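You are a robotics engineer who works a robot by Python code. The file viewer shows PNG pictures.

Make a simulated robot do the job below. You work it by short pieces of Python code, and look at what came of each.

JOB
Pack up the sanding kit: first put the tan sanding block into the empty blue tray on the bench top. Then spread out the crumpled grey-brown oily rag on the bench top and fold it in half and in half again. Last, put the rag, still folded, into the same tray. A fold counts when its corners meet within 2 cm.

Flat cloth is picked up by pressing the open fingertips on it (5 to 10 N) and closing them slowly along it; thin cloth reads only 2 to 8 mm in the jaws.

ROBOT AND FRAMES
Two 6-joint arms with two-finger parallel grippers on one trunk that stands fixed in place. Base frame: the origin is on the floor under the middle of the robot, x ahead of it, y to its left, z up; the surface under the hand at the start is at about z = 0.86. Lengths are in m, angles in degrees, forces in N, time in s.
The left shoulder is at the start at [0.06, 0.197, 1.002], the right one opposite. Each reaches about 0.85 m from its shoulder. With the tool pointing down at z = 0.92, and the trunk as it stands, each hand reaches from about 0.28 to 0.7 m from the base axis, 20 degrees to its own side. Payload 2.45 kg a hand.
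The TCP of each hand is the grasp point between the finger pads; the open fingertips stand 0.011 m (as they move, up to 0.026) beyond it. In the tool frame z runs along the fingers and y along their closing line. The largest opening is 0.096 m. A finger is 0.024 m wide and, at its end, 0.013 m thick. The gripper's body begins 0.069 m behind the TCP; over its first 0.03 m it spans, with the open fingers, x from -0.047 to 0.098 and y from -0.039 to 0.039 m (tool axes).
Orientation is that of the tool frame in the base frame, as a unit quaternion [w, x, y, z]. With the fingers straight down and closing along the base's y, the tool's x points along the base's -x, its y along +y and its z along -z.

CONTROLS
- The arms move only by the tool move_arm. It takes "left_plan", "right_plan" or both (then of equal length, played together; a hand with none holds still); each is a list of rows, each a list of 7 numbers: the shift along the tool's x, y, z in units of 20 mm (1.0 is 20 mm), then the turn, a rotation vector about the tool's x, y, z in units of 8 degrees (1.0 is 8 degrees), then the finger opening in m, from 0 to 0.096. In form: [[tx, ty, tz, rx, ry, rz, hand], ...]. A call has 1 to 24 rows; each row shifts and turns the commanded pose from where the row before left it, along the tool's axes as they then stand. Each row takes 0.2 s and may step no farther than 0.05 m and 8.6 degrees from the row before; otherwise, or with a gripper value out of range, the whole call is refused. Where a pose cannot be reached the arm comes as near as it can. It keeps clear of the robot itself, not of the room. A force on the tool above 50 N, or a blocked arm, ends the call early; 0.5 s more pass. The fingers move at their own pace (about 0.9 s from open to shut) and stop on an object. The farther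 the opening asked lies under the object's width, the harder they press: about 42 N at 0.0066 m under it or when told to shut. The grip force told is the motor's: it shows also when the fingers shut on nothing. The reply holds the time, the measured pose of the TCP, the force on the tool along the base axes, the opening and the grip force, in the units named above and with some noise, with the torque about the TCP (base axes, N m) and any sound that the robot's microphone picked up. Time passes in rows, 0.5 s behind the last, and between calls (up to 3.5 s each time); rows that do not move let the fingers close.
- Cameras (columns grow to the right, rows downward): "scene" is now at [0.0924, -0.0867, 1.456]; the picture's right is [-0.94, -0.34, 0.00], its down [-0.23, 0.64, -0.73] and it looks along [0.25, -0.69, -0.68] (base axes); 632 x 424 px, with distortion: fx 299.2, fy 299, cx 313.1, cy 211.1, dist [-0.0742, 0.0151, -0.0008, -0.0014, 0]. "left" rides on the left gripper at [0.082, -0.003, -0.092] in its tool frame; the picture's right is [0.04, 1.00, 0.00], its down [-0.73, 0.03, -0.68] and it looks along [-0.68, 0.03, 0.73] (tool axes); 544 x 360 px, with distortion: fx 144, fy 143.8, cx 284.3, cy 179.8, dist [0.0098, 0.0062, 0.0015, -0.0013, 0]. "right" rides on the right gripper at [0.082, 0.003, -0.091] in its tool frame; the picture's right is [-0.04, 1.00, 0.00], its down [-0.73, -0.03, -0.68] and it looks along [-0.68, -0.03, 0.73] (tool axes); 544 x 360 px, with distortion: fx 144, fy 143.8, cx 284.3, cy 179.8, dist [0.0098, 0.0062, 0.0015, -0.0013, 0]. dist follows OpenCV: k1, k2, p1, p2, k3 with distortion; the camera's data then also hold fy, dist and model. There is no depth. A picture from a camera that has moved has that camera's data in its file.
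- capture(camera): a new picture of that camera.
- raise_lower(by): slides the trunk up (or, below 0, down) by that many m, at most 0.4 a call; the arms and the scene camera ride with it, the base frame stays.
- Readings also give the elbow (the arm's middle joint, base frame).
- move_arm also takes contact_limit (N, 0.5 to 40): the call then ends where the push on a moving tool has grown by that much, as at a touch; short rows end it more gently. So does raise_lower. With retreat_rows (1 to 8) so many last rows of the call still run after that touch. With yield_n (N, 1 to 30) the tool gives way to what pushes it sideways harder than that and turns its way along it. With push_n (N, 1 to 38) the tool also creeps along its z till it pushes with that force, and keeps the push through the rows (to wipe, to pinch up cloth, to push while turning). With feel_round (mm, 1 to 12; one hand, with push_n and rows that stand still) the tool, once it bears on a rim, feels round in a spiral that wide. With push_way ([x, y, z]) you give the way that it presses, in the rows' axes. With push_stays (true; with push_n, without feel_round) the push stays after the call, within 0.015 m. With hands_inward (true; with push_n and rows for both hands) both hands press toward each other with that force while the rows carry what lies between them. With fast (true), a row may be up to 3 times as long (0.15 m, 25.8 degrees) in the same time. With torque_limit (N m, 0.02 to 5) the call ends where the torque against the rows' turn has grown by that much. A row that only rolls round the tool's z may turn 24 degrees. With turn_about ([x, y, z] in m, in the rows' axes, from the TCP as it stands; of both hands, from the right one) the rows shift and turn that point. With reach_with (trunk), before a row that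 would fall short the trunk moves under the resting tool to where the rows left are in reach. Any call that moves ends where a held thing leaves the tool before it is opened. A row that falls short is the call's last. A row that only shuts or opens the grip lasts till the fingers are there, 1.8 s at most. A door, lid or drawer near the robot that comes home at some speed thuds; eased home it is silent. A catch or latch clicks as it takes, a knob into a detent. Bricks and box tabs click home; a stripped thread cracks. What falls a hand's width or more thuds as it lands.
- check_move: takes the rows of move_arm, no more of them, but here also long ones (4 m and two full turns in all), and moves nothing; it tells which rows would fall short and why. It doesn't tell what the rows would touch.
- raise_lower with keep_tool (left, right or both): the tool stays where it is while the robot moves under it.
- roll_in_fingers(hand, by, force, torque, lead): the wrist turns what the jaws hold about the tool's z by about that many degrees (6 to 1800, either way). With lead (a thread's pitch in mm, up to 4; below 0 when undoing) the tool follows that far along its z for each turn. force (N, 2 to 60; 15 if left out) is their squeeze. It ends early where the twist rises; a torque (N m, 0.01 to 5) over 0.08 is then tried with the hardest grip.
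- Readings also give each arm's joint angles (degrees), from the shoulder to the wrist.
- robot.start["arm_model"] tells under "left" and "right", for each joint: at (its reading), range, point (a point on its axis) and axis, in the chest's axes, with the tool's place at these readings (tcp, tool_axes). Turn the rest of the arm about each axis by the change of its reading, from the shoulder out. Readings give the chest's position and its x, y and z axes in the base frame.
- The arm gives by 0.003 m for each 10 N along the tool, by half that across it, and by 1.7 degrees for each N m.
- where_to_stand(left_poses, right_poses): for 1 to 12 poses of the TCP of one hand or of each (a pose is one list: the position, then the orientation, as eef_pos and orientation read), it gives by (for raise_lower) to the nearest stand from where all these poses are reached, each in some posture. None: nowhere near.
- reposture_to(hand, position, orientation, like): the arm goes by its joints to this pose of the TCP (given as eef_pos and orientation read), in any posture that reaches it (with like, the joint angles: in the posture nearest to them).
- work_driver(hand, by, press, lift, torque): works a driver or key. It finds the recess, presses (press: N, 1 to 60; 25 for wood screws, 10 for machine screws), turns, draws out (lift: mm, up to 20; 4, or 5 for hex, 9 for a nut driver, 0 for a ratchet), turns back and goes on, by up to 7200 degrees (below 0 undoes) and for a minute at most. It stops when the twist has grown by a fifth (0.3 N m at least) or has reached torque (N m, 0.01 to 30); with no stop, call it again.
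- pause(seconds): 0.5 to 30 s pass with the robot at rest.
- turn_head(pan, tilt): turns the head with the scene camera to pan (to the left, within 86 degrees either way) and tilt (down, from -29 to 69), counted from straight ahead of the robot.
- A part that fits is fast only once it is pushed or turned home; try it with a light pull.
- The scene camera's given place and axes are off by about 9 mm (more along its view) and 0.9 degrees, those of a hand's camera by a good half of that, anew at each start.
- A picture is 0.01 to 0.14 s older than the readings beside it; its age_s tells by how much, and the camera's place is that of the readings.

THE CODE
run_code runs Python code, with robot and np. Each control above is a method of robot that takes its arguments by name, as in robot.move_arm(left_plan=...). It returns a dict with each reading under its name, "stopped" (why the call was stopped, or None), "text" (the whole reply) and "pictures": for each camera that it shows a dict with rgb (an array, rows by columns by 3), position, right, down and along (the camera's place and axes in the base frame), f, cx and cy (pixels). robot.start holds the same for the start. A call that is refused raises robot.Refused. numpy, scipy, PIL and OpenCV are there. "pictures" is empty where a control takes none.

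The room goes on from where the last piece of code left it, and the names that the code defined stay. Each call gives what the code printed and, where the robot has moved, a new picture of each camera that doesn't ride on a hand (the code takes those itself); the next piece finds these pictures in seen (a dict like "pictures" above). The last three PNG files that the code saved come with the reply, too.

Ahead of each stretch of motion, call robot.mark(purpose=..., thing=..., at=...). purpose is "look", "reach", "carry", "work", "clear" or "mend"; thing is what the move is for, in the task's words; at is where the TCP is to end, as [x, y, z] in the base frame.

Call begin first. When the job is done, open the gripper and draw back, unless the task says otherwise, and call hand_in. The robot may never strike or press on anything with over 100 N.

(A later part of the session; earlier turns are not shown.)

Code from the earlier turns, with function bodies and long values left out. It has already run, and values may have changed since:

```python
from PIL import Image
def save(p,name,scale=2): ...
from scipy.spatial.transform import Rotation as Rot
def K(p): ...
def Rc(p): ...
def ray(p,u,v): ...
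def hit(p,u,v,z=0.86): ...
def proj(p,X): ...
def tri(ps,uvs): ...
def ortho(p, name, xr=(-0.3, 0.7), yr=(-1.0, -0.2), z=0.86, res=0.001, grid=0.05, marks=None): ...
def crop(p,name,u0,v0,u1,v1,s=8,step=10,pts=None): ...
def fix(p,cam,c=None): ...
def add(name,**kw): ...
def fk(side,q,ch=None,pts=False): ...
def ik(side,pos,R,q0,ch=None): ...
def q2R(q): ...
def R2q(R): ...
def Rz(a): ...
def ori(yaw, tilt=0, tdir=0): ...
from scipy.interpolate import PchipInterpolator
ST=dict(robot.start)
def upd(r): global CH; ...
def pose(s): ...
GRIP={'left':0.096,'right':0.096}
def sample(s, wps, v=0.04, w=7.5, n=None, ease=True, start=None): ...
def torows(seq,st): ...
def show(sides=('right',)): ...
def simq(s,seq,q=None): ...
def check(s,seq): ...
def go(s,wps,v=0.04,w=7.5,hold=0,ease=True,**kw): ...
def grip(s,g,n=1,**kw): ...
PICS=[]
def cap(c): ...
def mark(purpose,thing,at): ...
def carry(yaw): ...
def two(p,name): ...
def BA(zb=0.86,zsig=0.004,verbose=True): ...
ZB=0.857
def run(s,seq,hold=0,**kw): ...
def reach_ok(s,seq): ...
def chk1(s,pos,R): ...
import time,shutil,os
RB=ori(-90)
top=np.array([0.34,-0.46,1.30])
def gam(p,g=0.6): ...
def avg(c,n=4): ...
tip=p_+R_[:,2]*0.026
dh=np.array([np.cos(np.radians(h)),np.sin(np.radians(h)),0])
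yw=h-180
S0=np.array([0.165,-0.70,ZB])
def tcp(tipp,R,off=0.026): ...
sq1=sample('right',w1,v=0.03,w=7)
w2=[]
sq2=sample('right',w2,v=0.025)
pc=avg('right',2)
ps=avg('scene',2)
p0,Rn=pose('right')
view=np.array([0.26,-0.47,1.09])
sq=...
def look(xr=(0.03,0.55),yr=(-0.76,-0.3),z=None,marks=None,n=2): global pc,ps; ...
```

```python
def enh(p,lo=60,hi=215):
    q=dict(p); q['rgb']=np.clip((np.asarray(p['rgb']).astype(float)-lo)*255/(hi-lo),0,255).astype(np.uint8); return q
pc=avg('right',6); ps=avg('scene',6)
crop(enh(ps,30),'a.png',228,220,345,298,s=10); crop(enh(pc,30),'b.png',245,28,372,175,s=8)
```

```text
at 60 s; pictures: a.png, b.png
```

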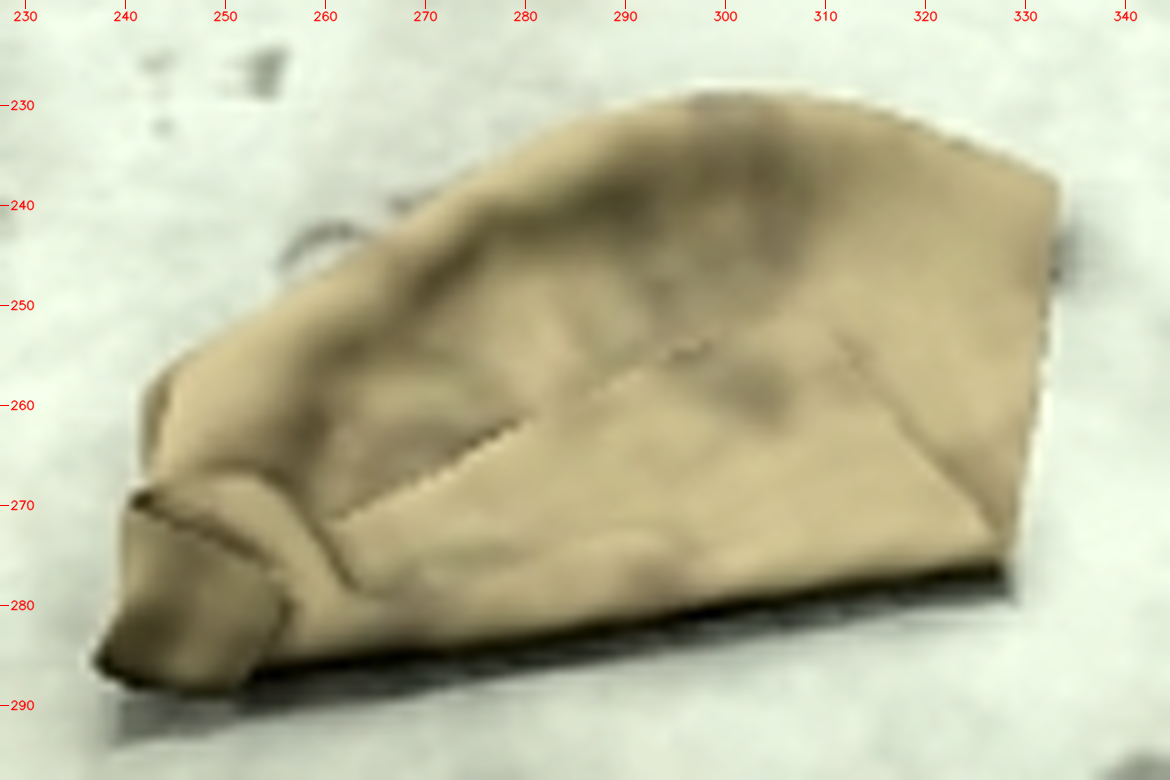

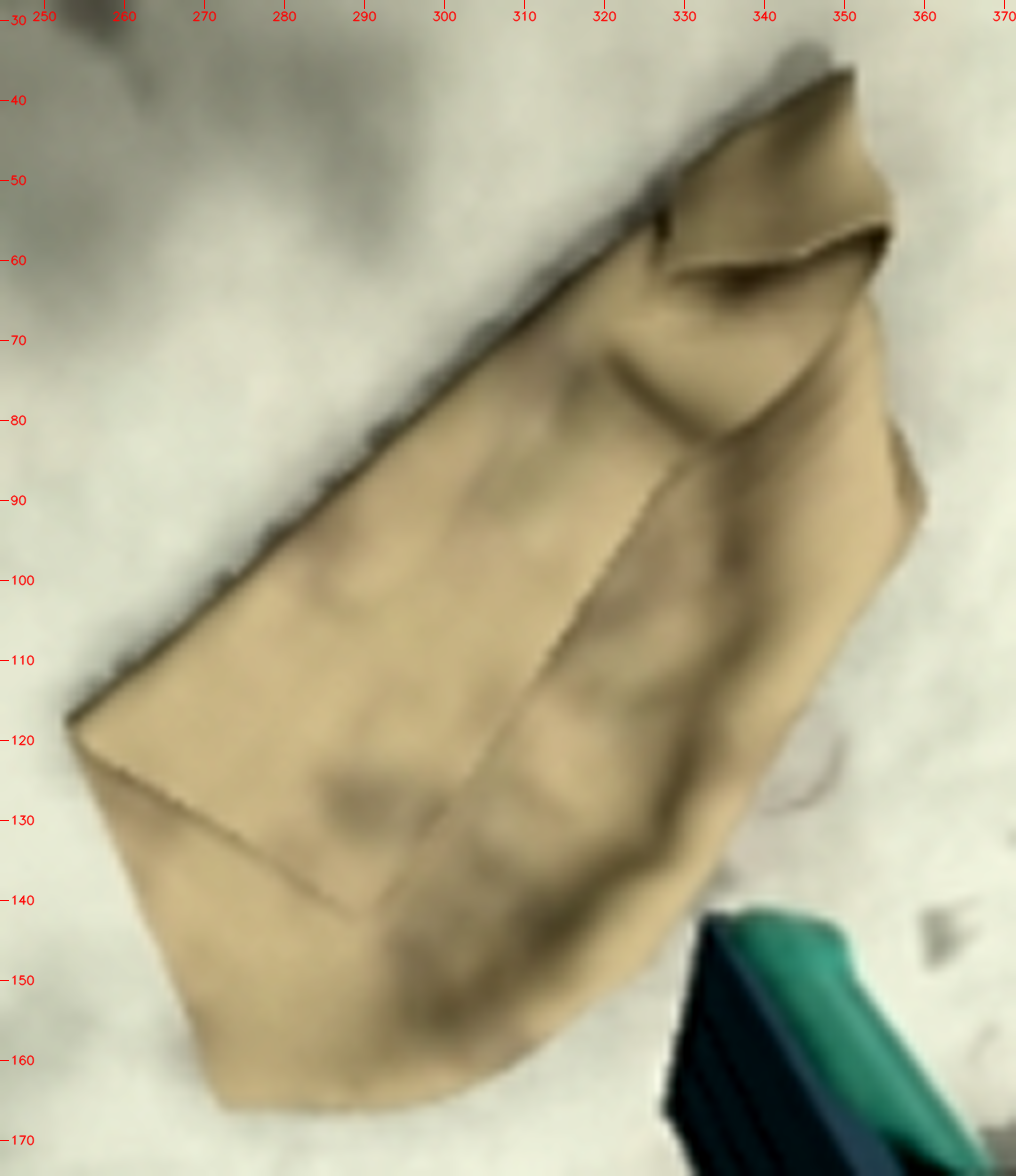

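```python
for n,a,b in [('F1end',(328,276),(252.5,118)),('D',(333.5,237.5),(272.3,166)),('C',(307,250.5),(290.5,143)),('Btip1',(237,285.5),(351,36)),('B2',(240.5,269.5),(355.5,56)),('B3',(256,278),(328.5,61.5)),('pleat',(263,278.5),(320.5,71)),('Aroll',(242,258),(360.3,91))]:
    X,e=tri([ps,pc],[a,b]); print(n,np.round(X,4),np.round(e,4))
src=r'''
import numpy as np, cv2
from scipy.linalg import cho_factor, cho_solve
from scipy.spatial import cKDTree
class Cloth:
    def __init__(s,N=11,S=0.222,S2=None,c=0.02,k=150.,mu=0.8,mus=0.5,th=0.003,diag=0,h=0.008,damp=2.0):
        S2=S2 or S
        s.N=N;s.S=S;s.S2=S2;s.h=h;s.mu=mu;s.mus=mus;s.th=th;s.k=k;s.damp=damp
        u,v=np.meshgrid(np.linspace(0,S,N),np.linspace(0,S2,N),indexing='ij'); s.uv=np.stack([u.ravel(),v.ravel()],1); n=s.n=N*N
        T=[]
        for i in range(N-1):
            for j in range(N-1):
                a,b,c_,d=i*N+j,(i+1)*N+j,(i+1)*N+j+1,i*N+j+1
                dd=diag if diag<2 else (i+j)%2
                T+=[(a,b,c_),(a,c_,d)] if dd==0 else [(a,b,d),(b,c_,d)]
        s.T=np.array(T); Em={}
        for t in T:
            for q in range(3): Em.setdefault(tuple(sorted((t[q],t[(q+1)%3]))),[]).append(t[(q+2)%3])
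        s.E=np.array(list(Em)); s.L=np.linalg.norm(s.uv[s.E[:,0]]-s.uv[s.E[:,1]],axis=1)
        rho=0.25; s.m=rho*S*S2/n; B=c**3*rho*9.81; Q=np.zeros((n,n))
        def cot(a,b): return a@b/abs(a[0]*b[1]-a[1]*b[0])
        for (i,j),o in Em.items():
            if len(o)<2: continue
            x0,x1,x2,x3=s.uv[[i,j,o[0],o[1]]]; e0=x1-x0
            c01=cot(e0,x2-x0);c02=cot(e0,x3-x0);c03=cot(-e0,x2-x1);c04=cot(-e0,x3-x1)
            A=0.5*(abs(e0[0]*(x2-x0)[1]-e0[1]*(x2-x0)[0])+abs(e0[0]*(x3-x0)[1]-e0[1]*(x3-x0)[0]))
            Kv=np.array([c03+c04,c01+c02,-c01-c03,-c02-c04]); ix=[i,j,o[0],o[1]]
            Q[np.ix_(ix,ix)]+=B/A*np.outer(Kv,Kv)
        s.Q=Q; s.H0=np.kron(Q+np.eye(n)*s.m*(1+damp*h)/h**2,np.eye(3))
        s.x=np.c_[s.uv,np.full(n,th/2)]; s.v=np.zeros((n,3))
        s.PI=np.r_[np.c_[np.arange(n),np.arange(n)],s.E]
        s.Puv=s.uv[s.PI].mean(1); s.Tuv=s.uv[s.T].mean(1); s.sp=max(S,S2)/(N-1)
        s.pins=None; s.kc=8.; s.side={}; s.floor=None
    def idx(s,I):
        d=(I[:,:,None]*3+np.arange(3)).reshape(len(I),-1); return d,(d[:,:,None]*(3*s.n)+d[:,None,:]).ravel()
    def bary(s,uv):
        a,b,c=[s.uv[s.T[:,i]] for i in range(3)]; M=np.stack([b-a,c-a],2); w=np.linalg.solve(M,(np.array(uv)-a)[:,:,None])[:,:,0]; W=np.c_[1-w.sum(1),w]
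        t=np.argmax(W.min(1)); return s.T[t],W[t]
    def at(s,uv): I,W=s.bary(uv); return W@s.x[I]
    def contacts(s):
        x=s.x; Pp=x[s.PI].mean(1); tc=x[s.T].mean(1); mg=s.th+0.003+min(0.008,np.abs(s.v).max()*s.h*1.5)
        pr=cKDTree(Pp).sparse_distance_matrix(cKDTree(tc),s.sp*0.78+mg*0.6,output_type='ndarray'); i,j=pr['i'],pr['j']
        ok=np.linalg.norm(s.Puv[i]-s.Tuv[j],axis=1)>s.sp*1.3; i,j=i[ok],j[ok]
        if len(i)==0: s.side={}; return None
        a,b,c=[x[s.T[j,q]] for q in range(3)]; e1=b-a;e2=c-a;nn=np.cross(e1,e2);A=np.linalg.norm(nn,axis=1);nn/=A[:,None]+1e-12
        r=Pp[i]-a; d=(r*nn).sum(1); w1=(np.cross(r,e2)*nn).sum(1)/A; w2=(np.cross(e1,r)*nn).sum(1)/A; W=np.c_[1-w1-w2,w1,w2]
        ok=(W.min(1)>-0.06)&(abs(d)<mg); i,j,nn,d,W=i[ok],j[ok],nn[ok],d[ok],W[ok]
        if len(i)==0: s.side={}; return None
        sg=np.sign(d); new={}
        for q,key in enumerate(zip(i.tolist(),j.tolist())):
            if key in s.side and abs(d[q])<s.th: sg[q]=s.side[key]
            new[key]=sg[q]
        s.side=new
        return np.c_[s.PI[i],s.T[j]],np.c_[np.full((len(i),2),0.5),-W],nn*sg[:,None]
    def step(s,tg=None,it=4):
        n=s.n;h=s.h;x0=s.x; C=s.contacts(); eps=0.002*h; kg=30.
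        y=x0+(h*s.v+h*h*np.array([0,0,-9.81]))/(1+s.damp*h); mm=s.m*(1+s.damp*h)/h**2
        zf=np.full(n,s.th/2) if s.floor is None else s.floor(x0)+s.th/2
        Ng=s.mu*kg*np.maximum(zf-x0[:,2],0); Ng=np.minimum(Ng,s.m*9.81*30)
        if C is not None:
            CI,CW,Cn=C; r0=np.einsum('ij,ijk->ik',CW,x0[CI]); Nc=np.minimum(s.mus*s.kc*np.maximum(s.th-(r0*Cn).sum(1),0),s.m*9.81*5); cd,cf=s.idx(CI)
        if not hasattr(s,'ed'): s.ed,s.ef=s.idx(s.E)
        if tg is not None: PI_,PW=s.pins; pd,pf=s.idx(PI_); kp=100.
        def ev(x,hess):
            d=x-y; Qx=s.Q@x; En=0.5*mm*(d*d).sum()+0.5*(x*Qx).sum(); g=mm*d+Qx
            e=x[s.E[:,0]]-x[s.E[:,1]]; l=np.linalg.norm(e,axis=1); En+=0.5*s.k*((l-s.L)**2).sum()
            pen=np.maximum(zf-x[:,2],0); u=(x-x0)[:,:2]; un=np.sqrt((u*u).sum(1)+eps**2); En+=0.5*kg*(pen**2).sum()+(Ng*un).sum()
            if C is not None:
                r=np.einsum('ij,ijk->ik',CW,x[CI]); pc=np.maximum(s.th-(r*Cn).sum(1),0); ut=r-r0; ut-=(ut*Cn).sum(1)[:,None]*Cn; utn=np.sqrt((ut*ut).sum(1)+eps**2)
                En+=0.5*s.kc*(pc**2).sum()+(Nc*utn).sum()
            if tg is not None: rp=np.einsum('ij,ijk->ik',PW,x[PI_])-tg; En+=0.5*kp*(rp*rp).sum()
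            if not hess: return En
            g[:,2]-=kg*pen; g[:,:2]+=(Ng/un)[:,None]*u; g=g.ravel(); t=e/l[:,None]; f=s.k*(l-s.L)[:,None]*t
            g=g+np.bincount(s.ed.ravel(),np.c_[f,-f].ravel(),3*n); tt=t[:,:,None]*t[:,None,:]; I3=np.eye(3)
            Hb=s.k*(tt+np.maximum(1-s.L/l,0)[:,None,None]*(I3-tt)); sg=np.array([[1.,-1],[-1,1]])
            ids=[s.ef]; vals=[(sg[None,:,None,:,None]*Hb[:,None,:,None,:]).ravel()]
            if C is not None:
                fc=-s.kc*pc[:,None]*Cn+(Nc/utn)[:,None]*ut; g+=np.bincount(cd.ravel(),(CW[:,:,None]*fc[:,None,:]).ravel(),3*n)
                act=(pc>0)|(Nc>0); nn=Cn[act][:,:,None]*Cn[act][:,None,:]; Hc=(s.kc*(pc[act]>0))[:,None,None]*nn+(Nc/utn)[act][:,None,None]*(I3-nn)
                ww=CW[act][:,:,None]*CW[act][:,None,:]; ids.append(cf.reshape(len(CI),-1)[act].ravel()); vals.append((ww[:,:,None,:,None]*Hc[:,None,:,None,:]).ravel())
            if tg is not None:
                g+=np.bincount(pd.ravel(),(kp*PW[:,:,None]*rp[:,None,:]).ravel(),3*n); ww=kp*PW[:,:,None]*PW[:,None,:]
                ids.append(pf); vals.append((ww[:,:,None,:,None]*I3[None,None,:,None,:]).ravel())
            H=np.bincount(np.concatenate(ids),np.concatenate(vals),9*n*n).reshape(3*n,3*n); H+=s.H0
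            H.flat[::3*n+1]+=np.c_[Ng/un,Ng/un,kg*(pen>0)].ravel()
            return En,g,H
        x=x0+h*s.v; x[:,2]=np.maximum(x[:,2],np.minimum(x0[:,2],zf-3e-5))
        for q in range(it):
            En,g,H=ev(x,True); dx=-cho_solve(cho_factor(H.T,lower=True,overwrite_a=True,check_finite=False),g,check_finite=False).reshape(n,3); a=1.
            for _ in range(8):
                if ev(x+a*dx,False)<=En: break
                a*=0.5
            x=x+a*dx
            if np.abs(dx).max()<3e-5: break
        s.v=(x-x0)/h; s.x=x
    def settle(s,T,tg=None):
        for i in range(int(T/s.h)): s.step(tg)
    def pin(s,uvs):
        b=[s.bary(u) for u in uvs]; s.pins=(np.array([q[0] for q in b]),np.array([q[1] for q in b])); return np.einsum('ij,ijk->ik',s.pins[1],s.x[s.pins[0]])
    def follow(s,keys,dt=0.2,snap=None):
        # keys: list of pin target arrays, one each dt
        cur=np.einsum('ij,ijk->ik',s.pins[1],s.x[s.pins[0]]) if getattr(s,'last',None) is None else s.last; m=int(round(dt/s.h))
        for kx in keys:
            for i in range(m): s.step(cur+(kx-cur)*(i+1)/m)
            cur=kx
            if snap is not None: snap.append(s.x.copy())
        s.last=cur
    def release(s,T=0.5): s.last=None; s.settle(T)
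    def corners(s): N=s.N; return s.x[[0,(N-1)*N,N*N-1,N-1]]
def draw(cl,x,ctr,span=0.45,px=300,az=None,el=90):
    im=np.full((px,px,3),225,np.uint8)
    a=np.radians(-90 if az is None else az); e=np.radians(el)
    f=np.array([np.cos(a)*np.cos(e),np.sin(a)*np.cos(e),-np.sin(e)]); r=np.array([np.sin(a),-np.cos(a),0]); d=np.cross(f,r)
    X=(x-np.array(ctr))@np.c_[r,d,f]; uv=X[:,:2]/span*px+px/2
    nn=np.cross(x[cl.T[:,1]]-x[cl.T[:,0]],x[cl.T[:,2]]-x[cl.T[:,0]]); nn/=np.linalg.norm(nn,axis=1)[:,None]
    for t in np.argsort(-X[cl.T,2].mean(1)):
        up=nn[t]@f<0; sh=0.45+0.55*abs(nn[t]@(f*0.9+r*0.3+d*0.3)); col=np.array([200,170,110] if up else [110,150,210])*min(sh,1)
        pts=np.round(uv[cl.T[t]]*16).astype(np.int32); cv2.fillConvexPoly(im,pts,col.tolist(),cv2.LINE_AA,4); cv2.polylines(im,[pts],True,(col*0.85).tolist(),1,cv2.LINE_AA,4)
    N=cl.N
    for q,nm in zip([0,(N-1)*N,N*N-1,N-1],'0123'): cv2.putText(im,nm,(int(uv[q,0])-3,int(uv[q,1])+4),0,0.4,(255,0,0),1,cv2.LINE_AA)
    return im
'''
open('clothsim.py','w').write(src); exec(src)
cl=Cloth(); t0=time.time(); cl.settle(0.2); print(time.time()-t0,cl.x[:,2].min())
```

```text
F1end [ 0.1981 -0.4723  0.8641] [0.0002 0.0002]
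D [ 0.2194 -0.5886  0.8656] [0.0004 0.0004]
C [ 0.2727 -0.5398  0.8493] [0.0024 0.0024]
Btip1 [ 0.3805 -0.3755  0.8731] [0.0002 0.0002]
B2 [ 0.3808 -0.4015  0.8994] [0.0002 0.0002]
B3 [ 0.345  -0.4018  0.8835] [0.0003 0.0003]
pleat [ 0.3347 -0.4122  0.8719] [0.0005 0.0005]
Aroll [ 0.4113 -0.4518  0.8657] [0.0002 0.0002]
0.11175346374511719 0.0014667027520819391
at 60 s; pictures: none, as the robot has not moved
```

```python
def sheet(rows,name):
    Image.fromarray(np.vstack([np.hstack(r) for r in rows])).save(name)
def pinch(cl,cen,dirn,w=0.042,n=6,fw=0.010,anchor=0.0):
    # fingers at cen +- (w/2+2mm)*dirn (material coords); returns pin targets after closing, and the grip point
    cen=np.array(cen,float); d=np.array(dirn,float); d/=np.linalg.norm(d); t=np.array([-d[1],d[0]])
    lim=np.array([cl.S,cl.S2])
    uvs=[np.clip(cen+a*d+b*t,0,lim) for a in (-w/2,0,w/2) for b in (-fw,fw)]
    X=cl.pin(uvs); cl.last=None; c=X[[0,1,4,5]].mean(0); D=X[4:6].mean(0)-X[0:2].mean(0); hw=np.linalg.norm(D)/2; D/=2*hw; keys=[]
    for i in range(1,n+1):
        a=hw+(0.0017-hw)*i/n; Y=X.copy(); Y[0:2]+=D*(hw-a); Y[4:6]-=D*(hw-a); Y[2:4,2]=c[2]+np.sqrt(hw*hw-a*a)*0.93; Y+=anchor*D*(hw-a); keys.append(Y)
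    cl.follow(keys,dt=0.1); g=keys[-1][[0,1,4,5]].mean(0); return keys[-1]-g,g
def lin(pts,v=0.03):
    pts=np.array(pts,float); t=np.r_[0,np.cumsum(np.linalg.norm(np.diff(pts[:,:3],axis=0),axis=1)+1e-4)]; N=int(np.ceil(t[-1]/v))+1
    return PchipInterpolator(t,pts)(np.linspace(0,t[-1],N+1)[1:])
rows=[]
for c in (0.012,0.02,0.03):
    t0=time.time(); cl=Cloth(c=c); rel,g=pinch(cl,(0.034,0.014),(1,0))
    path=lin([np.r_[g,0],[0.08,0.08,0.15,15],[0.1,0.1,0.36,30]],v=0.05)
    cl.follow([p[:3]+rel@Rot.from_euler('x',-p[3],degrees=True).as_matrix().T for p in path]); cl.settle(0.6,cl.last)
    print(c,time.time()-t0,np.round(cl.corners()-path[-1][:3],3).tolist())
    ctr=[0.1,0.1,0.2]; rows.append([draw(cl,cl.x,ctr,az=az,el=el) for az,el in [(-90,0),(-90,45),(0,0),(-90,90)]])
sheet(rows,'a.png')
```

```text
0.012 2.8411481380462646 [[0.003, -0.016, 0.001], [-0.006, -0.022, -0.154], [-0.022, -0.014, -0.251], [-0.004, 0.074, -0.181]]
0.02 2.5782275199890137 [[0.003, -0.017, 0.001], [0.028, -0.086, -0.135], [0.008, 0.029, -0.257], [-0.01, 0.062, -0.186]]
0.03 2.397132396697998 [[0.003, -0.016, 0.001], [-0.05, -0.094, -0.124], [0.054, 0.033, -0.254], [-0.026, 0.083, -0.177]]
at 60 s; pictures: a.png
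```

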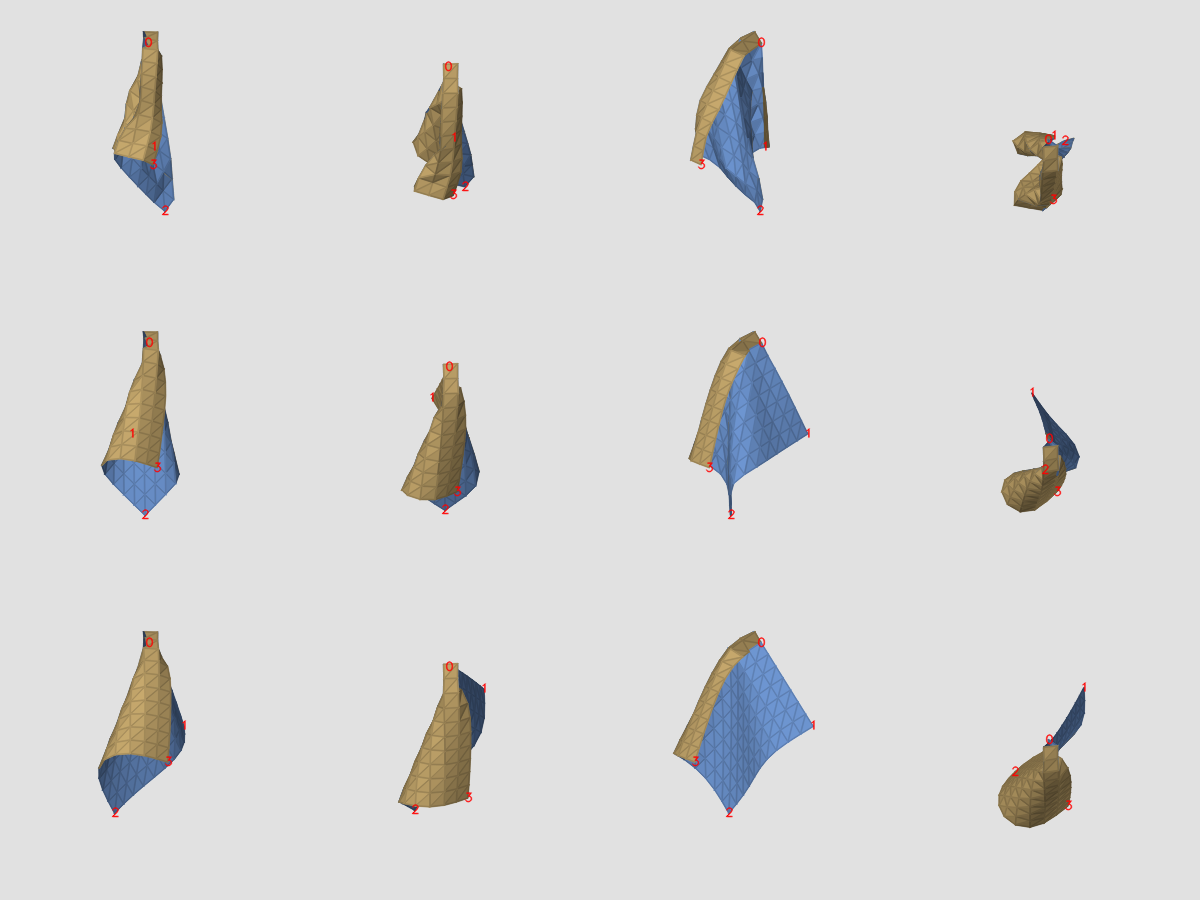

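```python
import copy
def place(cl,o,hd):
    a=np.radians(hd); cl.x=np.c_[np.array(o)+cl.uv@np.array([[np.cos(a),np.sin(a)],[-np.sin(a),np.cos(a)]]),np.full(cl.n,cl.th/2)]; cl.v[:]=0
def foldgeo(cl,p,q,inside,r=0.005,under=False):
    p=np.array(p);q=np.array(q); t=(q-p)/np.linalg.norm(q-p); n=np.array([-t[1],t[0]])
    if (np.array(inside)-p)@n>0: n=-n
    d=(cl.x[:,:2]-p)@n+r; m=d>0; th=np.minimum(d/r,np.pi); ex=np.maximum(d-np.pi*r,0)
    nd=np.where(m,r*np.sin(th)-ex,d); dz=np.where(m,r*(1-np.cos(th)),0)*(-1 if under else 1)
    cl.x[:,:2]+=np.outer(nd-d,n); cl.x[:,2]+=dz; cl.x[:,2]-=cl.x[:,2].min()-cl.th/2
def topview(cl,x=None,px=300,ctr=(0.28,-0.55),span=0.56):
    im=draw(cl,cl.x if x is None else x,[ctr[0],ctr[1],0],span=span,px=px)
    f=lambda p:(int(px/2-(p[0]-ctr[0])/span*px),int(px/2+(p[1]-ctr[1])/span*px))
    for a,b in [((0.7,-0.336),(0.053,-0.336)),((0.053,-0.336),(0.053,-1)),((0.352,-0.708),(0.54,-0.645)),((0.352,-0.708),(0.44,-0.97)),((0.515,-0.44),(0.515,-0.54))]: cv2.line(im,f(a),f(b),(0,0,0),1)
    cv2.rectangle(im,(0,0),(px-1,px-1),(255,255,255)); return im
def state1(**kw):
    cl=Cloth(S=0.226,**kw); place(cl,(0.409,-0.341),188.6)
    foldgeo(cl,(0.198,-0.4723),(0.385,-0.375),(0.3,-0.5)); foldgeo(cl,(0.30,-0.60),(0.413,-0.452),(0.3,-0.5),under=True); cl.settle(0.6); return cl
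base={}
rows=[[]]
for key,kw in {'a':dict(c=0.014,diag=0),'b':dict(c=0.014,diag=1),'c':dict(c=0.018,diag=0,mu=0.5),'d':dict(c=0.018,diag=1,mu=0.5)}.items():
    base[key]=state1(**kw); rows[0].append(topview(base[key])); print(np.round(base[key].corners(),3).tolist(),base[key].x[:,2].max())
def trial(cl,cen,dirn,wps,v=0.03,w=0.042,anchor=0,snap=None):
    # wps rows: x,y,z of fingertips, yaw change, tilt about horizontal axis (rotvec x,y in degrees)
    cl=copy.deepcopy(cl); rel,g=pinch(cl,cen,dirn,w=w,anchor=anchor)
    W=[np.r_[g,0,0,0]]+[np.r_[p,[0]*(6-len(p))] for p in wps]; path=lin(W,v)
    keys=[p[:3]+rel@(Rot.from_rotvec(np.radians([p[4],p[5],0])).as_matrix()@Rz(p[3])).T for p in path]
    cl.follow(keys,snap=snap); cl.settle(0.2,cl.last); cl.release(0.5); return cl
t0=time.time()
rows.append([]);rows.append([])
for key in base:
    S=base[key].S
    c1=trial(base[key],(S-0.024,0.024),(1,-1),[(0.25,-0.47,0.07,0),(0.19,-0.42,0.05,0),(0.11,-0.39,0.015,0)]); rows[1].append(topview(c1))
    c2=trial(base[key],(S-0.024,0.024),(1,-1),[(0.27,-0.49,0.15,0),(0.27,-0.6,0.26,30),(0.25,-0.56,0.17,60),(0.2,-0.47,0.08,60),(0.15,-0.39,0.015,60)]); rows[2].append(topview(c2))
print(time.time()-t0); sheet(rows,'a.png')
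```

```text
[[0.419, -0.382, 0.02], [0.265, -0.53, 0.004], [0.22, -0.598, 0.001], [0.302, -0.456, 0.001]] 0.024873117306549498
[[0.414, -0.428, 0.002], [0.235, -0.519, 0.011], [0.243, -0.598, 0.001], [0.308, -0.463, 0.001]] 0.04357322520336292
[[0.42, -0.384, 0.005], [0.261, -0.524, 0.004], [0.221, -0.6, 0.001], [0.302, -0.455, 0.001]] 0.03149056442740812
[[0.422, -0.421, 0.01], [0.229, -0.511, 0.02], [0.232, -0.598, 0.001], [0.31, -0.462, 0.001]] 0.04281544548956038
41.823928356170654
at 60 s; pictures: a.png
```

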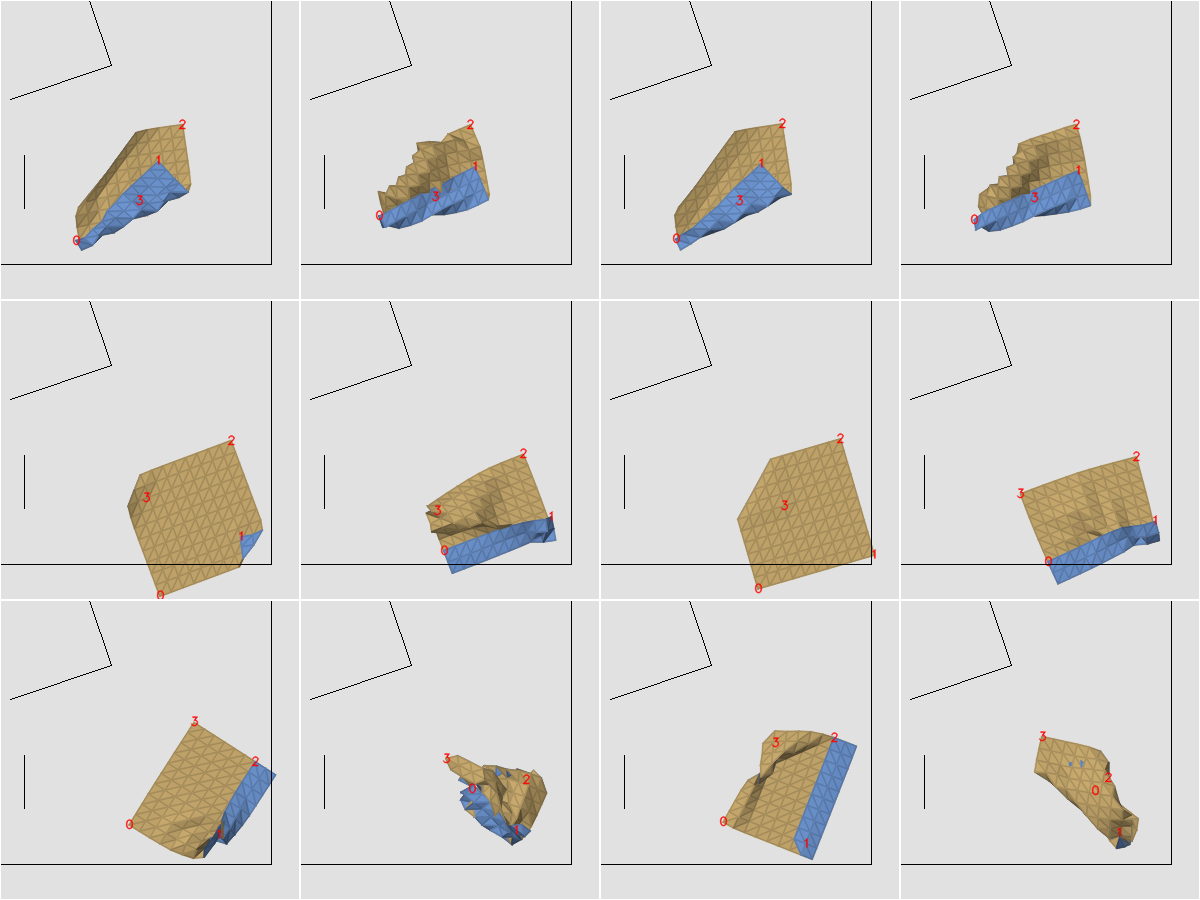

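```python
src=src.replace("diag=0,h=0.008,damp=2.0):","diag=0,h=0.008,damp=2.0,kd=None):")
src=src.replace("        rho=0.25;","        dg=np.abs(s.uv[s.E[:,0]]-s.uv[s.E[:,1]]).min(1)>1e-6; s.k=np.where(dg,k if kd is None else kd,k)\n        rho=0.25;")
src=src.replace("En+=0.5*s.k*((l-s.L)**2).sum()","En+=0.5*(s.k*(l-s.L)**2).sum()").replace("f=s.k*(l-s.L)[:,None]*t","f=(s.k*(l-s.L))[:,None]*t").replace("Hb=s.k*(tt","Hb=s.k[:,None,None]*(tt")
open('clothsim.py','w').write(src); exec(src)
def drawcam(cl,x,p,box,s=2):
    u0,v0,u1,v1=box; im=np.full(((v1-v0)*s,(u1-u0)*s,3),225,np.uint8); uv=(proj(p,x)-[u0,v0])*s
    nn=np.cross(x[cl.T[:,1]]-x[cl.T[:,0]],x[cl.T[:,2]]-x[cl.T[:,0]]); nn/=np.linalg.norm(nn,axis=1)[:,None]; f=x[cl.T].mean(1)-p['position']; dd=np.linalg.norm(f,axis=1); f/=dd[:,None]
    for t in np.argsort(-dd):
        col=np.array([200,170,110] if nn[t]@f[t]<0 else [110,150,210])*(0.45+0.55*abs(nn[t]@f[t]))
        cv2.fillConvexPoly(im,np.round(uv[cl.T[t]]*16).astype(np.int32),col.tolist(),cv2.LINE_AA,4)
    return im
hp=[fix(p,c) for c,p in PICS if c=='scene']; 
def rigid(p,R): return lambda rel: p+rel@R.T
rows=[[],[],[]]; t0=time.time()
for kw in [dict(c=0.014,kd=0.3),dict(c=0.014,kd=2),dict(c=0.02,kd=0.3),dict(c=0.02,kd=2),dict(c=0.014,kd=10,k=30)]:
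    cl=Cloth(S=0.226,diag=2,**kw); place(cl,(0.071,-0.464),-18)
    rel,g=pinch(cl,(0.033,0.013),(0.95,0.3)); relT=rel@RB
    def keys(seq): return [p+R[:,2]*0.026-[0,0,ZB+0.003]+relT@R.T for p,R,_ in seq]
    sA=sample('right',[(np.array([0.118,-0.463,0.95]),ori(-88,3,-88),0),([0.21,-0.46,1.11],ori(-68,16,-68),0),(top,ori(-45,30,-45),0)],v=0.045,start=(np.array([0.1065,-0.463,0.889]),RB))
    cl.follow(keys(sA)); cl.settle(0.8,cl.last)
    rows[0].append(cv2.resize(drawcam(cl,cl.x+[0,0,ZB],hp[-1],(170,80,330,260),2),(240,270)))
    print(kw,np.round((cl.corners()+[0,0,ZB]-tip)@Rz(-45),3).tolist())
    cl.follow(keys(sq1)); cl.follow(keys(sq2)); cl.release(0.6); rows[1].append(topview(cl,px=240))
    rows[2].append(topview(state1(diag=2,**kw),px=240))
print(time.time()-t0); sheet(rows,'a.png')
```

```text
{'c': 0.014, 'kd': 0.3} [[0.013, -0.002, -0.008], [0.012, 0.045, -0.142], [-0.01, 0.001, -0.326], [-0.021, -0.038, -0.192]]
{'c': 0.014, 'kd': 2} [[0.012, -0.001, -0.008], [0.071, -0.004, -0.137], [-0.006, -0.0, -0.285], [-0.01, -0.037, -0.187]]
{'c': 0.02, 'kd': 0.3} [[0.013, -0.002, -0.008], [0.05, 0.043, -0.139], [-0.013, 0.004, -0.328], [-0.035, -0.046, -0.191]]
{'c': 0.02, 'kd': 2} [[0.013, -0.002, -0.008], [0.05, -0.068, -0.124], [-0.017, 0.029, -0.284], [0.008, -0.052, -0.182]]
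{'c': 0.014, 'kd': 10, 'k': 30} [[0.011, -0.001, -0.009], [0.054, -0.024, -0.136], [-0.005, 0.004, -0.274], [-0.004, -0.042, -0.186]]
64.25228476524353
at 60 s; pictures: a.png
```

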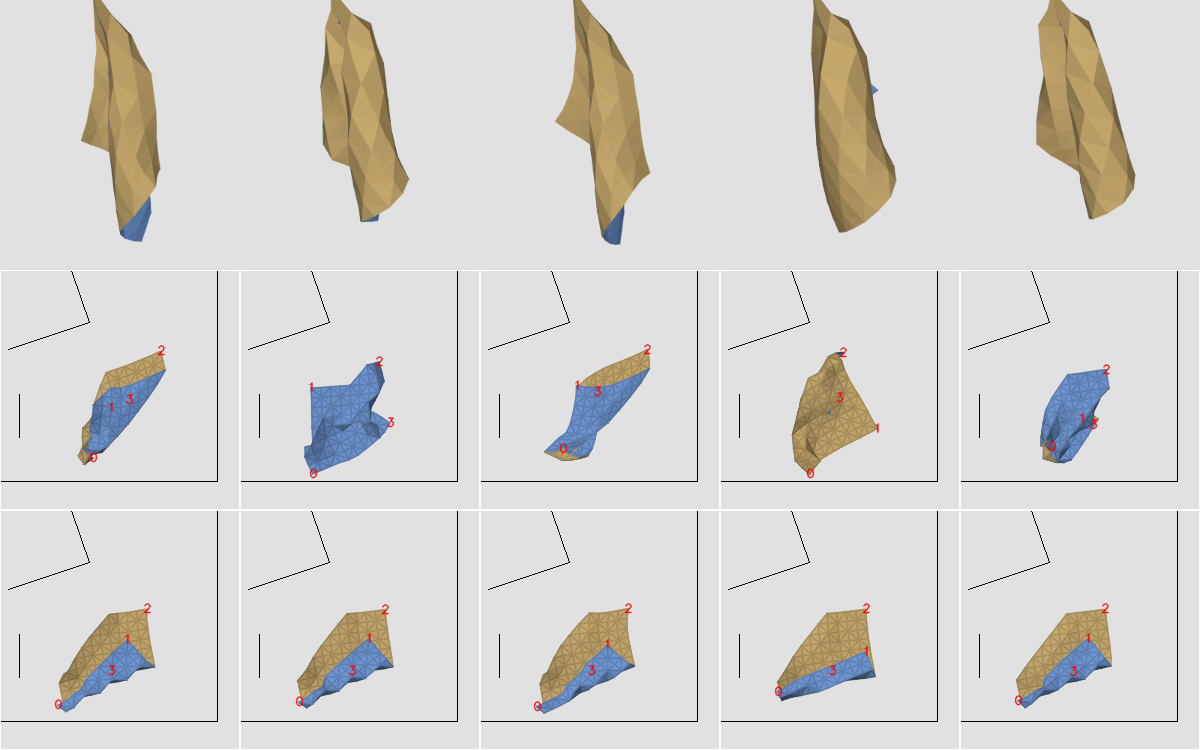

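```python
def hv(a): return np.array([np.cos(np.radians(a)),np.sin(np.radians(a)),0])
rim=np.array([0.360,-0.543,0]); pR=rim-0.013*hv(-30)+[0,0,0.890]; RR=ori(-120)
mark('reach','grey-brown oily rag',pR)
sq=sample('right',[(pR+[-0.005,0.004,0.045],RR,0.046)],v=0.04)
if reach_ok('right',sq): run('right',sq)
look(xr=(0.17,0.47),yr=(-0.63,-0.35),z=ZB+0.008,marks=[pR+hv(-30)*0.023,pR-hv(-30)*0.023])
```

```text
right p [ 0.3452 -0.5323  0.9339] z [-0.   -0.01 -1.  ] y [ 0.87 -0.5   0.  ] F [0.0, 0.9, 0.3] w 0.0463 gf 0.1 q [42.6, 12.1, 0.0, 97.1, -17.6, 58.1, 85.1]
t 62.4 stopped None chest z 1.0007 ["right joints allow a turn about the tool's z of: [80.0, -250.0]"]
at 62 s; pictures: scene, r.png, o_right.png, o_scene.png
```

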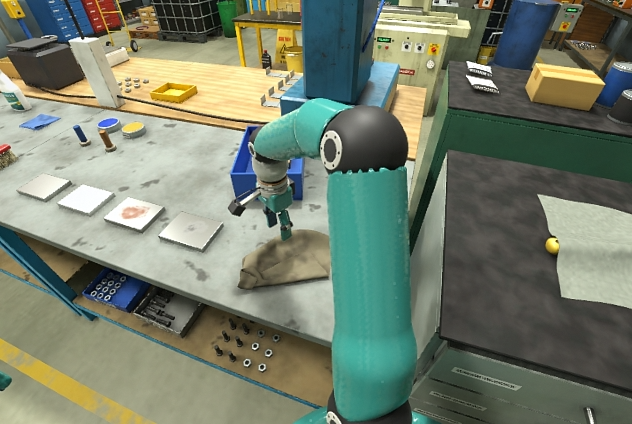

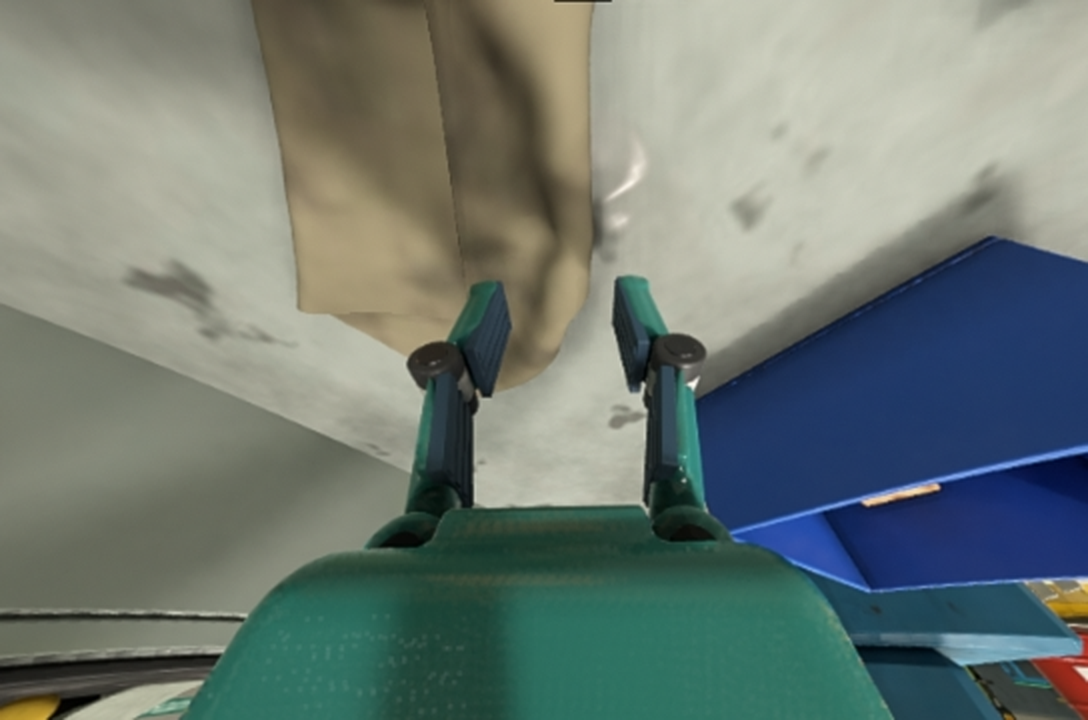

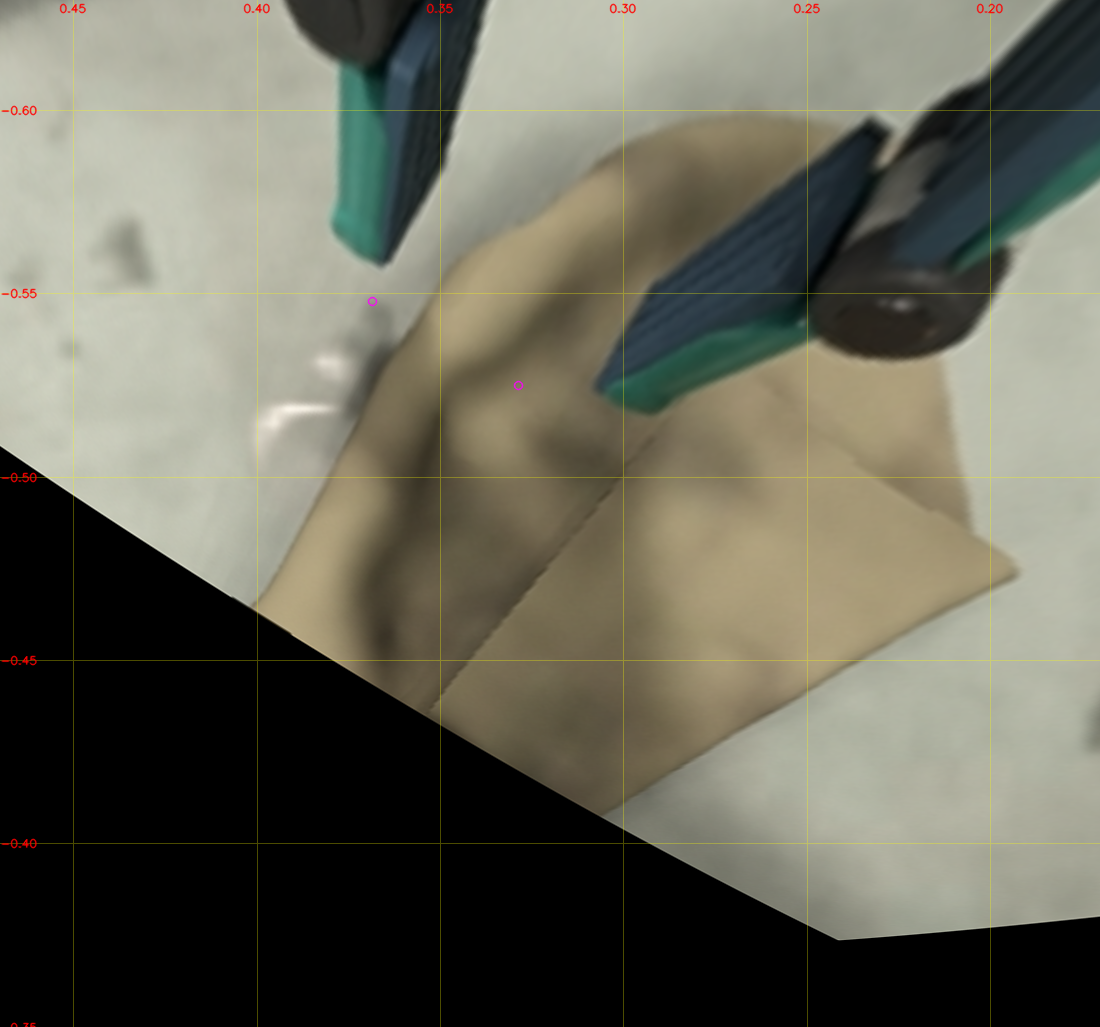

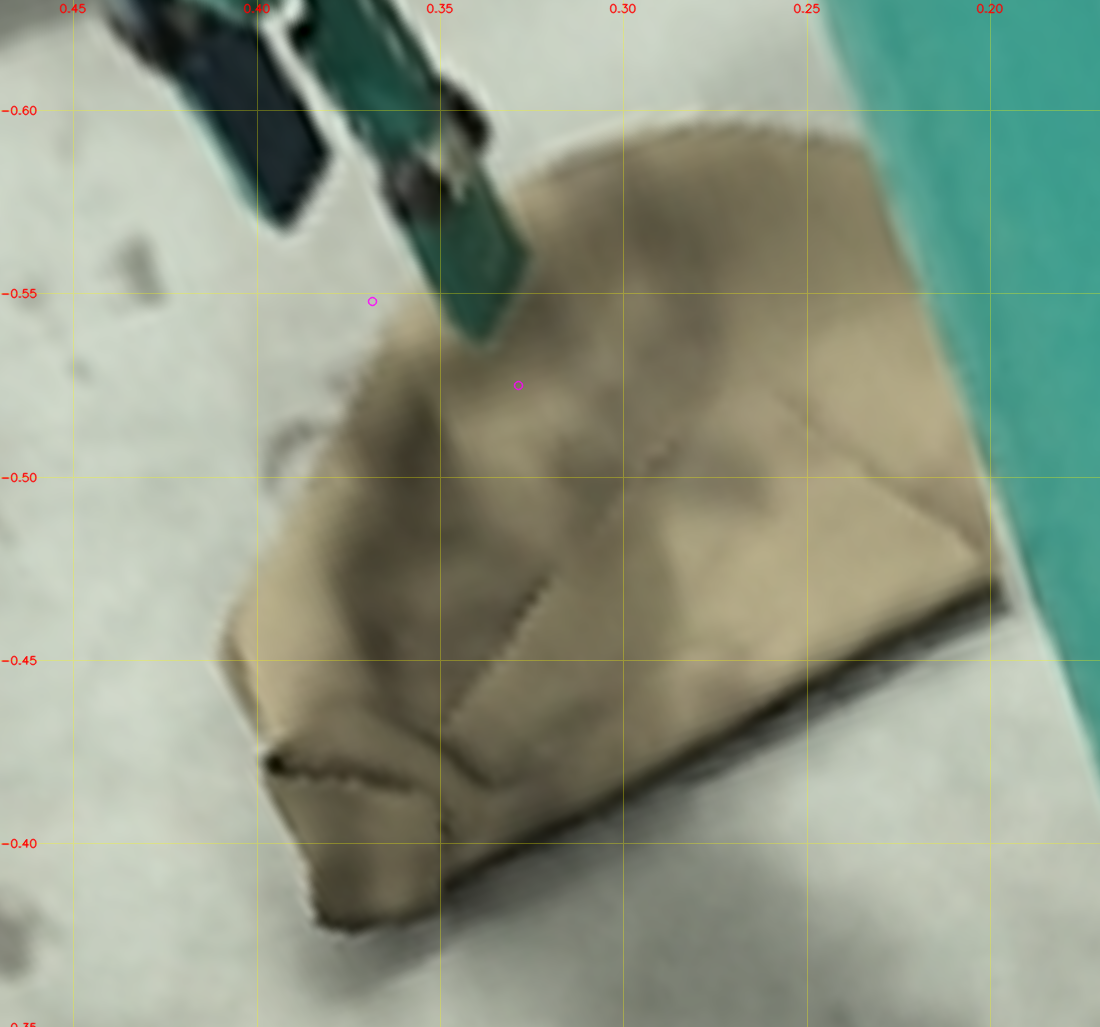

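```python
pR=np.array([0.346,-0.535,0.891])
mark('reach','grey-brown oily rag',pR)
go('right',[(pR+[0,0,0.012],RR)],v=0.02,ease=False)
go('right',[(pR+[0,0,-0.002],RR)],v=0.005,ease=False,contact_limit=2)
print(ST['right_ft_torque'])
r=upd(robot.move_arm(right_plan=[[0,0,-0.04,0,0,0,0.02],[0,0,-0.03,0,0,0,0.0],[0,0,0,0,0,0,0]])); GRIP['right']=0; show()
pc=cap('right'); save(pc,'r.png')
```

```text
right p [ 0.3461 -0.533   0.9028] z [-0. -0. -1.] y [ 0.87 -0.5  -0.  ] F [0.5, 1.1, -0.6] w 0.0463 gf 0.1 q [43.7, 14.7, 0.0, 99.1, -18.3, 53.4, 85.7]
t 63.3 stopped None chest z 1.0007 ["right joints allow a turn about the tool's z of: [80.0, -250.0]"]
right p [ 0.3459 -0.5375  0.8894] z [-0.  0. -1.] y [ 0.87 -0.5  -0.01] F [-0.1, 0.0, 0.4] w 0.0463 gf 0.0 q [44.6, 16.5, 0.0, 99.0, -18.1, 52.0, 85.1]
t 64.2 stopped None chest z 1.0007 ["right joints allow a turn about the tool's z of: [80.0, -250.0]"]
[-0.05, -0.02, 0.0]
right p [ 0.344  -0.5376  0.8918] z [ 0.    0.01 -1.  ] y [ 0.87 -0.5  -0.  ] F [0.2, 0.2, 0.6] w 0.0023 gf 41.9 q [44.7, 16.2, 0.0, 99.0, -17.5, 52.1, 84.5]
t 66.6 stopped None chest z 1.0007 ["right joints allow a turn about the tool's z of: [80.0, -250.0]"]
at 67 s; pictures: scene, r.png
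```

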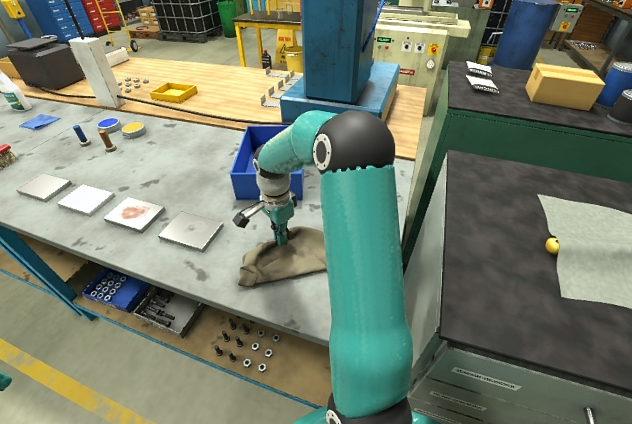

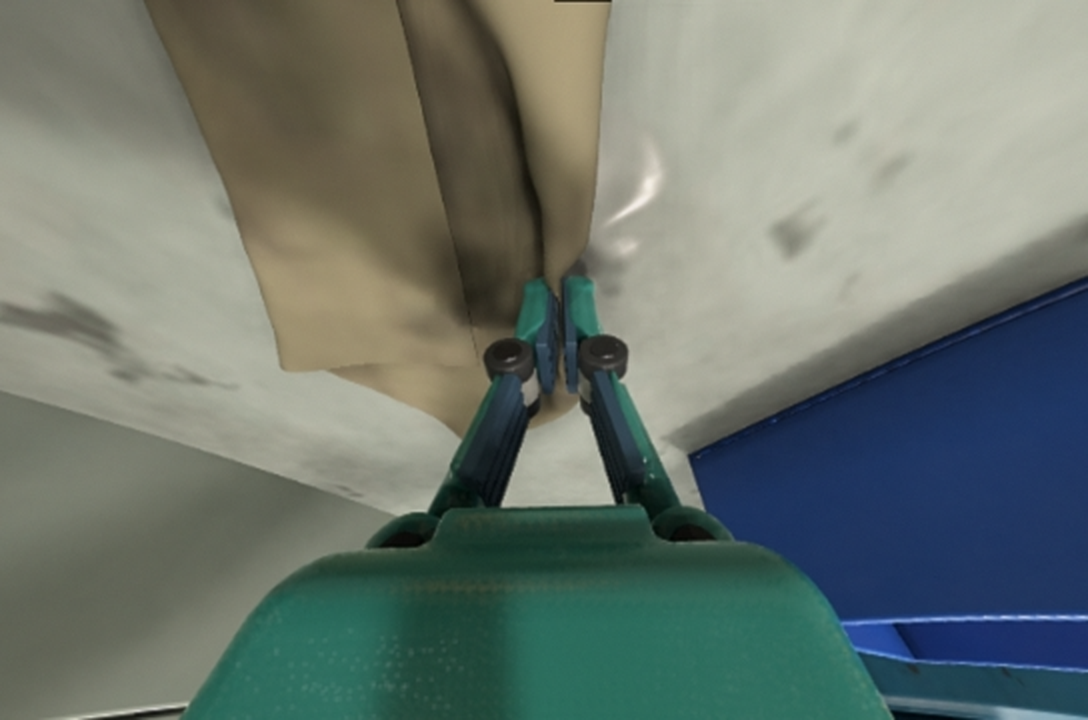

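```python
p0,_=pose('right'); tip0=p0-[0,0,0.026]
R1=ori(-120,25,-30); t1=tip0-0.012*hv(-30)+[0,0,0.115]
mark('work','grey-brown oily rag',tcp(t1,R1))
sq=sample('right',[(tcp(t1,R1),R1,0)],v=0.022,w=6)
if reach_ok('right',sq): run('right',sq,hold=1)
pc=avg('right',2); ps=avg('scene',2); save(gam(pc,0.8),'r.png'); crop(gam(ps,0.8),'a.png',215,170,345,300,s=8)
```

```text
right p [ 0.3236 -0.5246  1.003 ] z [ 0.36 -0.21 -0.91] y [ 0.79 -0.45  0.42] F [0.0, -0.2, -0.9] w 0.0023 gf 42.0 q [46.6, -8.9, 0.0, 115.7, -8.4, 35.1, 74.6]
t 68.4 stopped None chest z 1.0007 ["right joints allow a turn about the tool's z of: [100.0, -240.0]"]
at 70 s; pictures: scene, r.png, a.png
```

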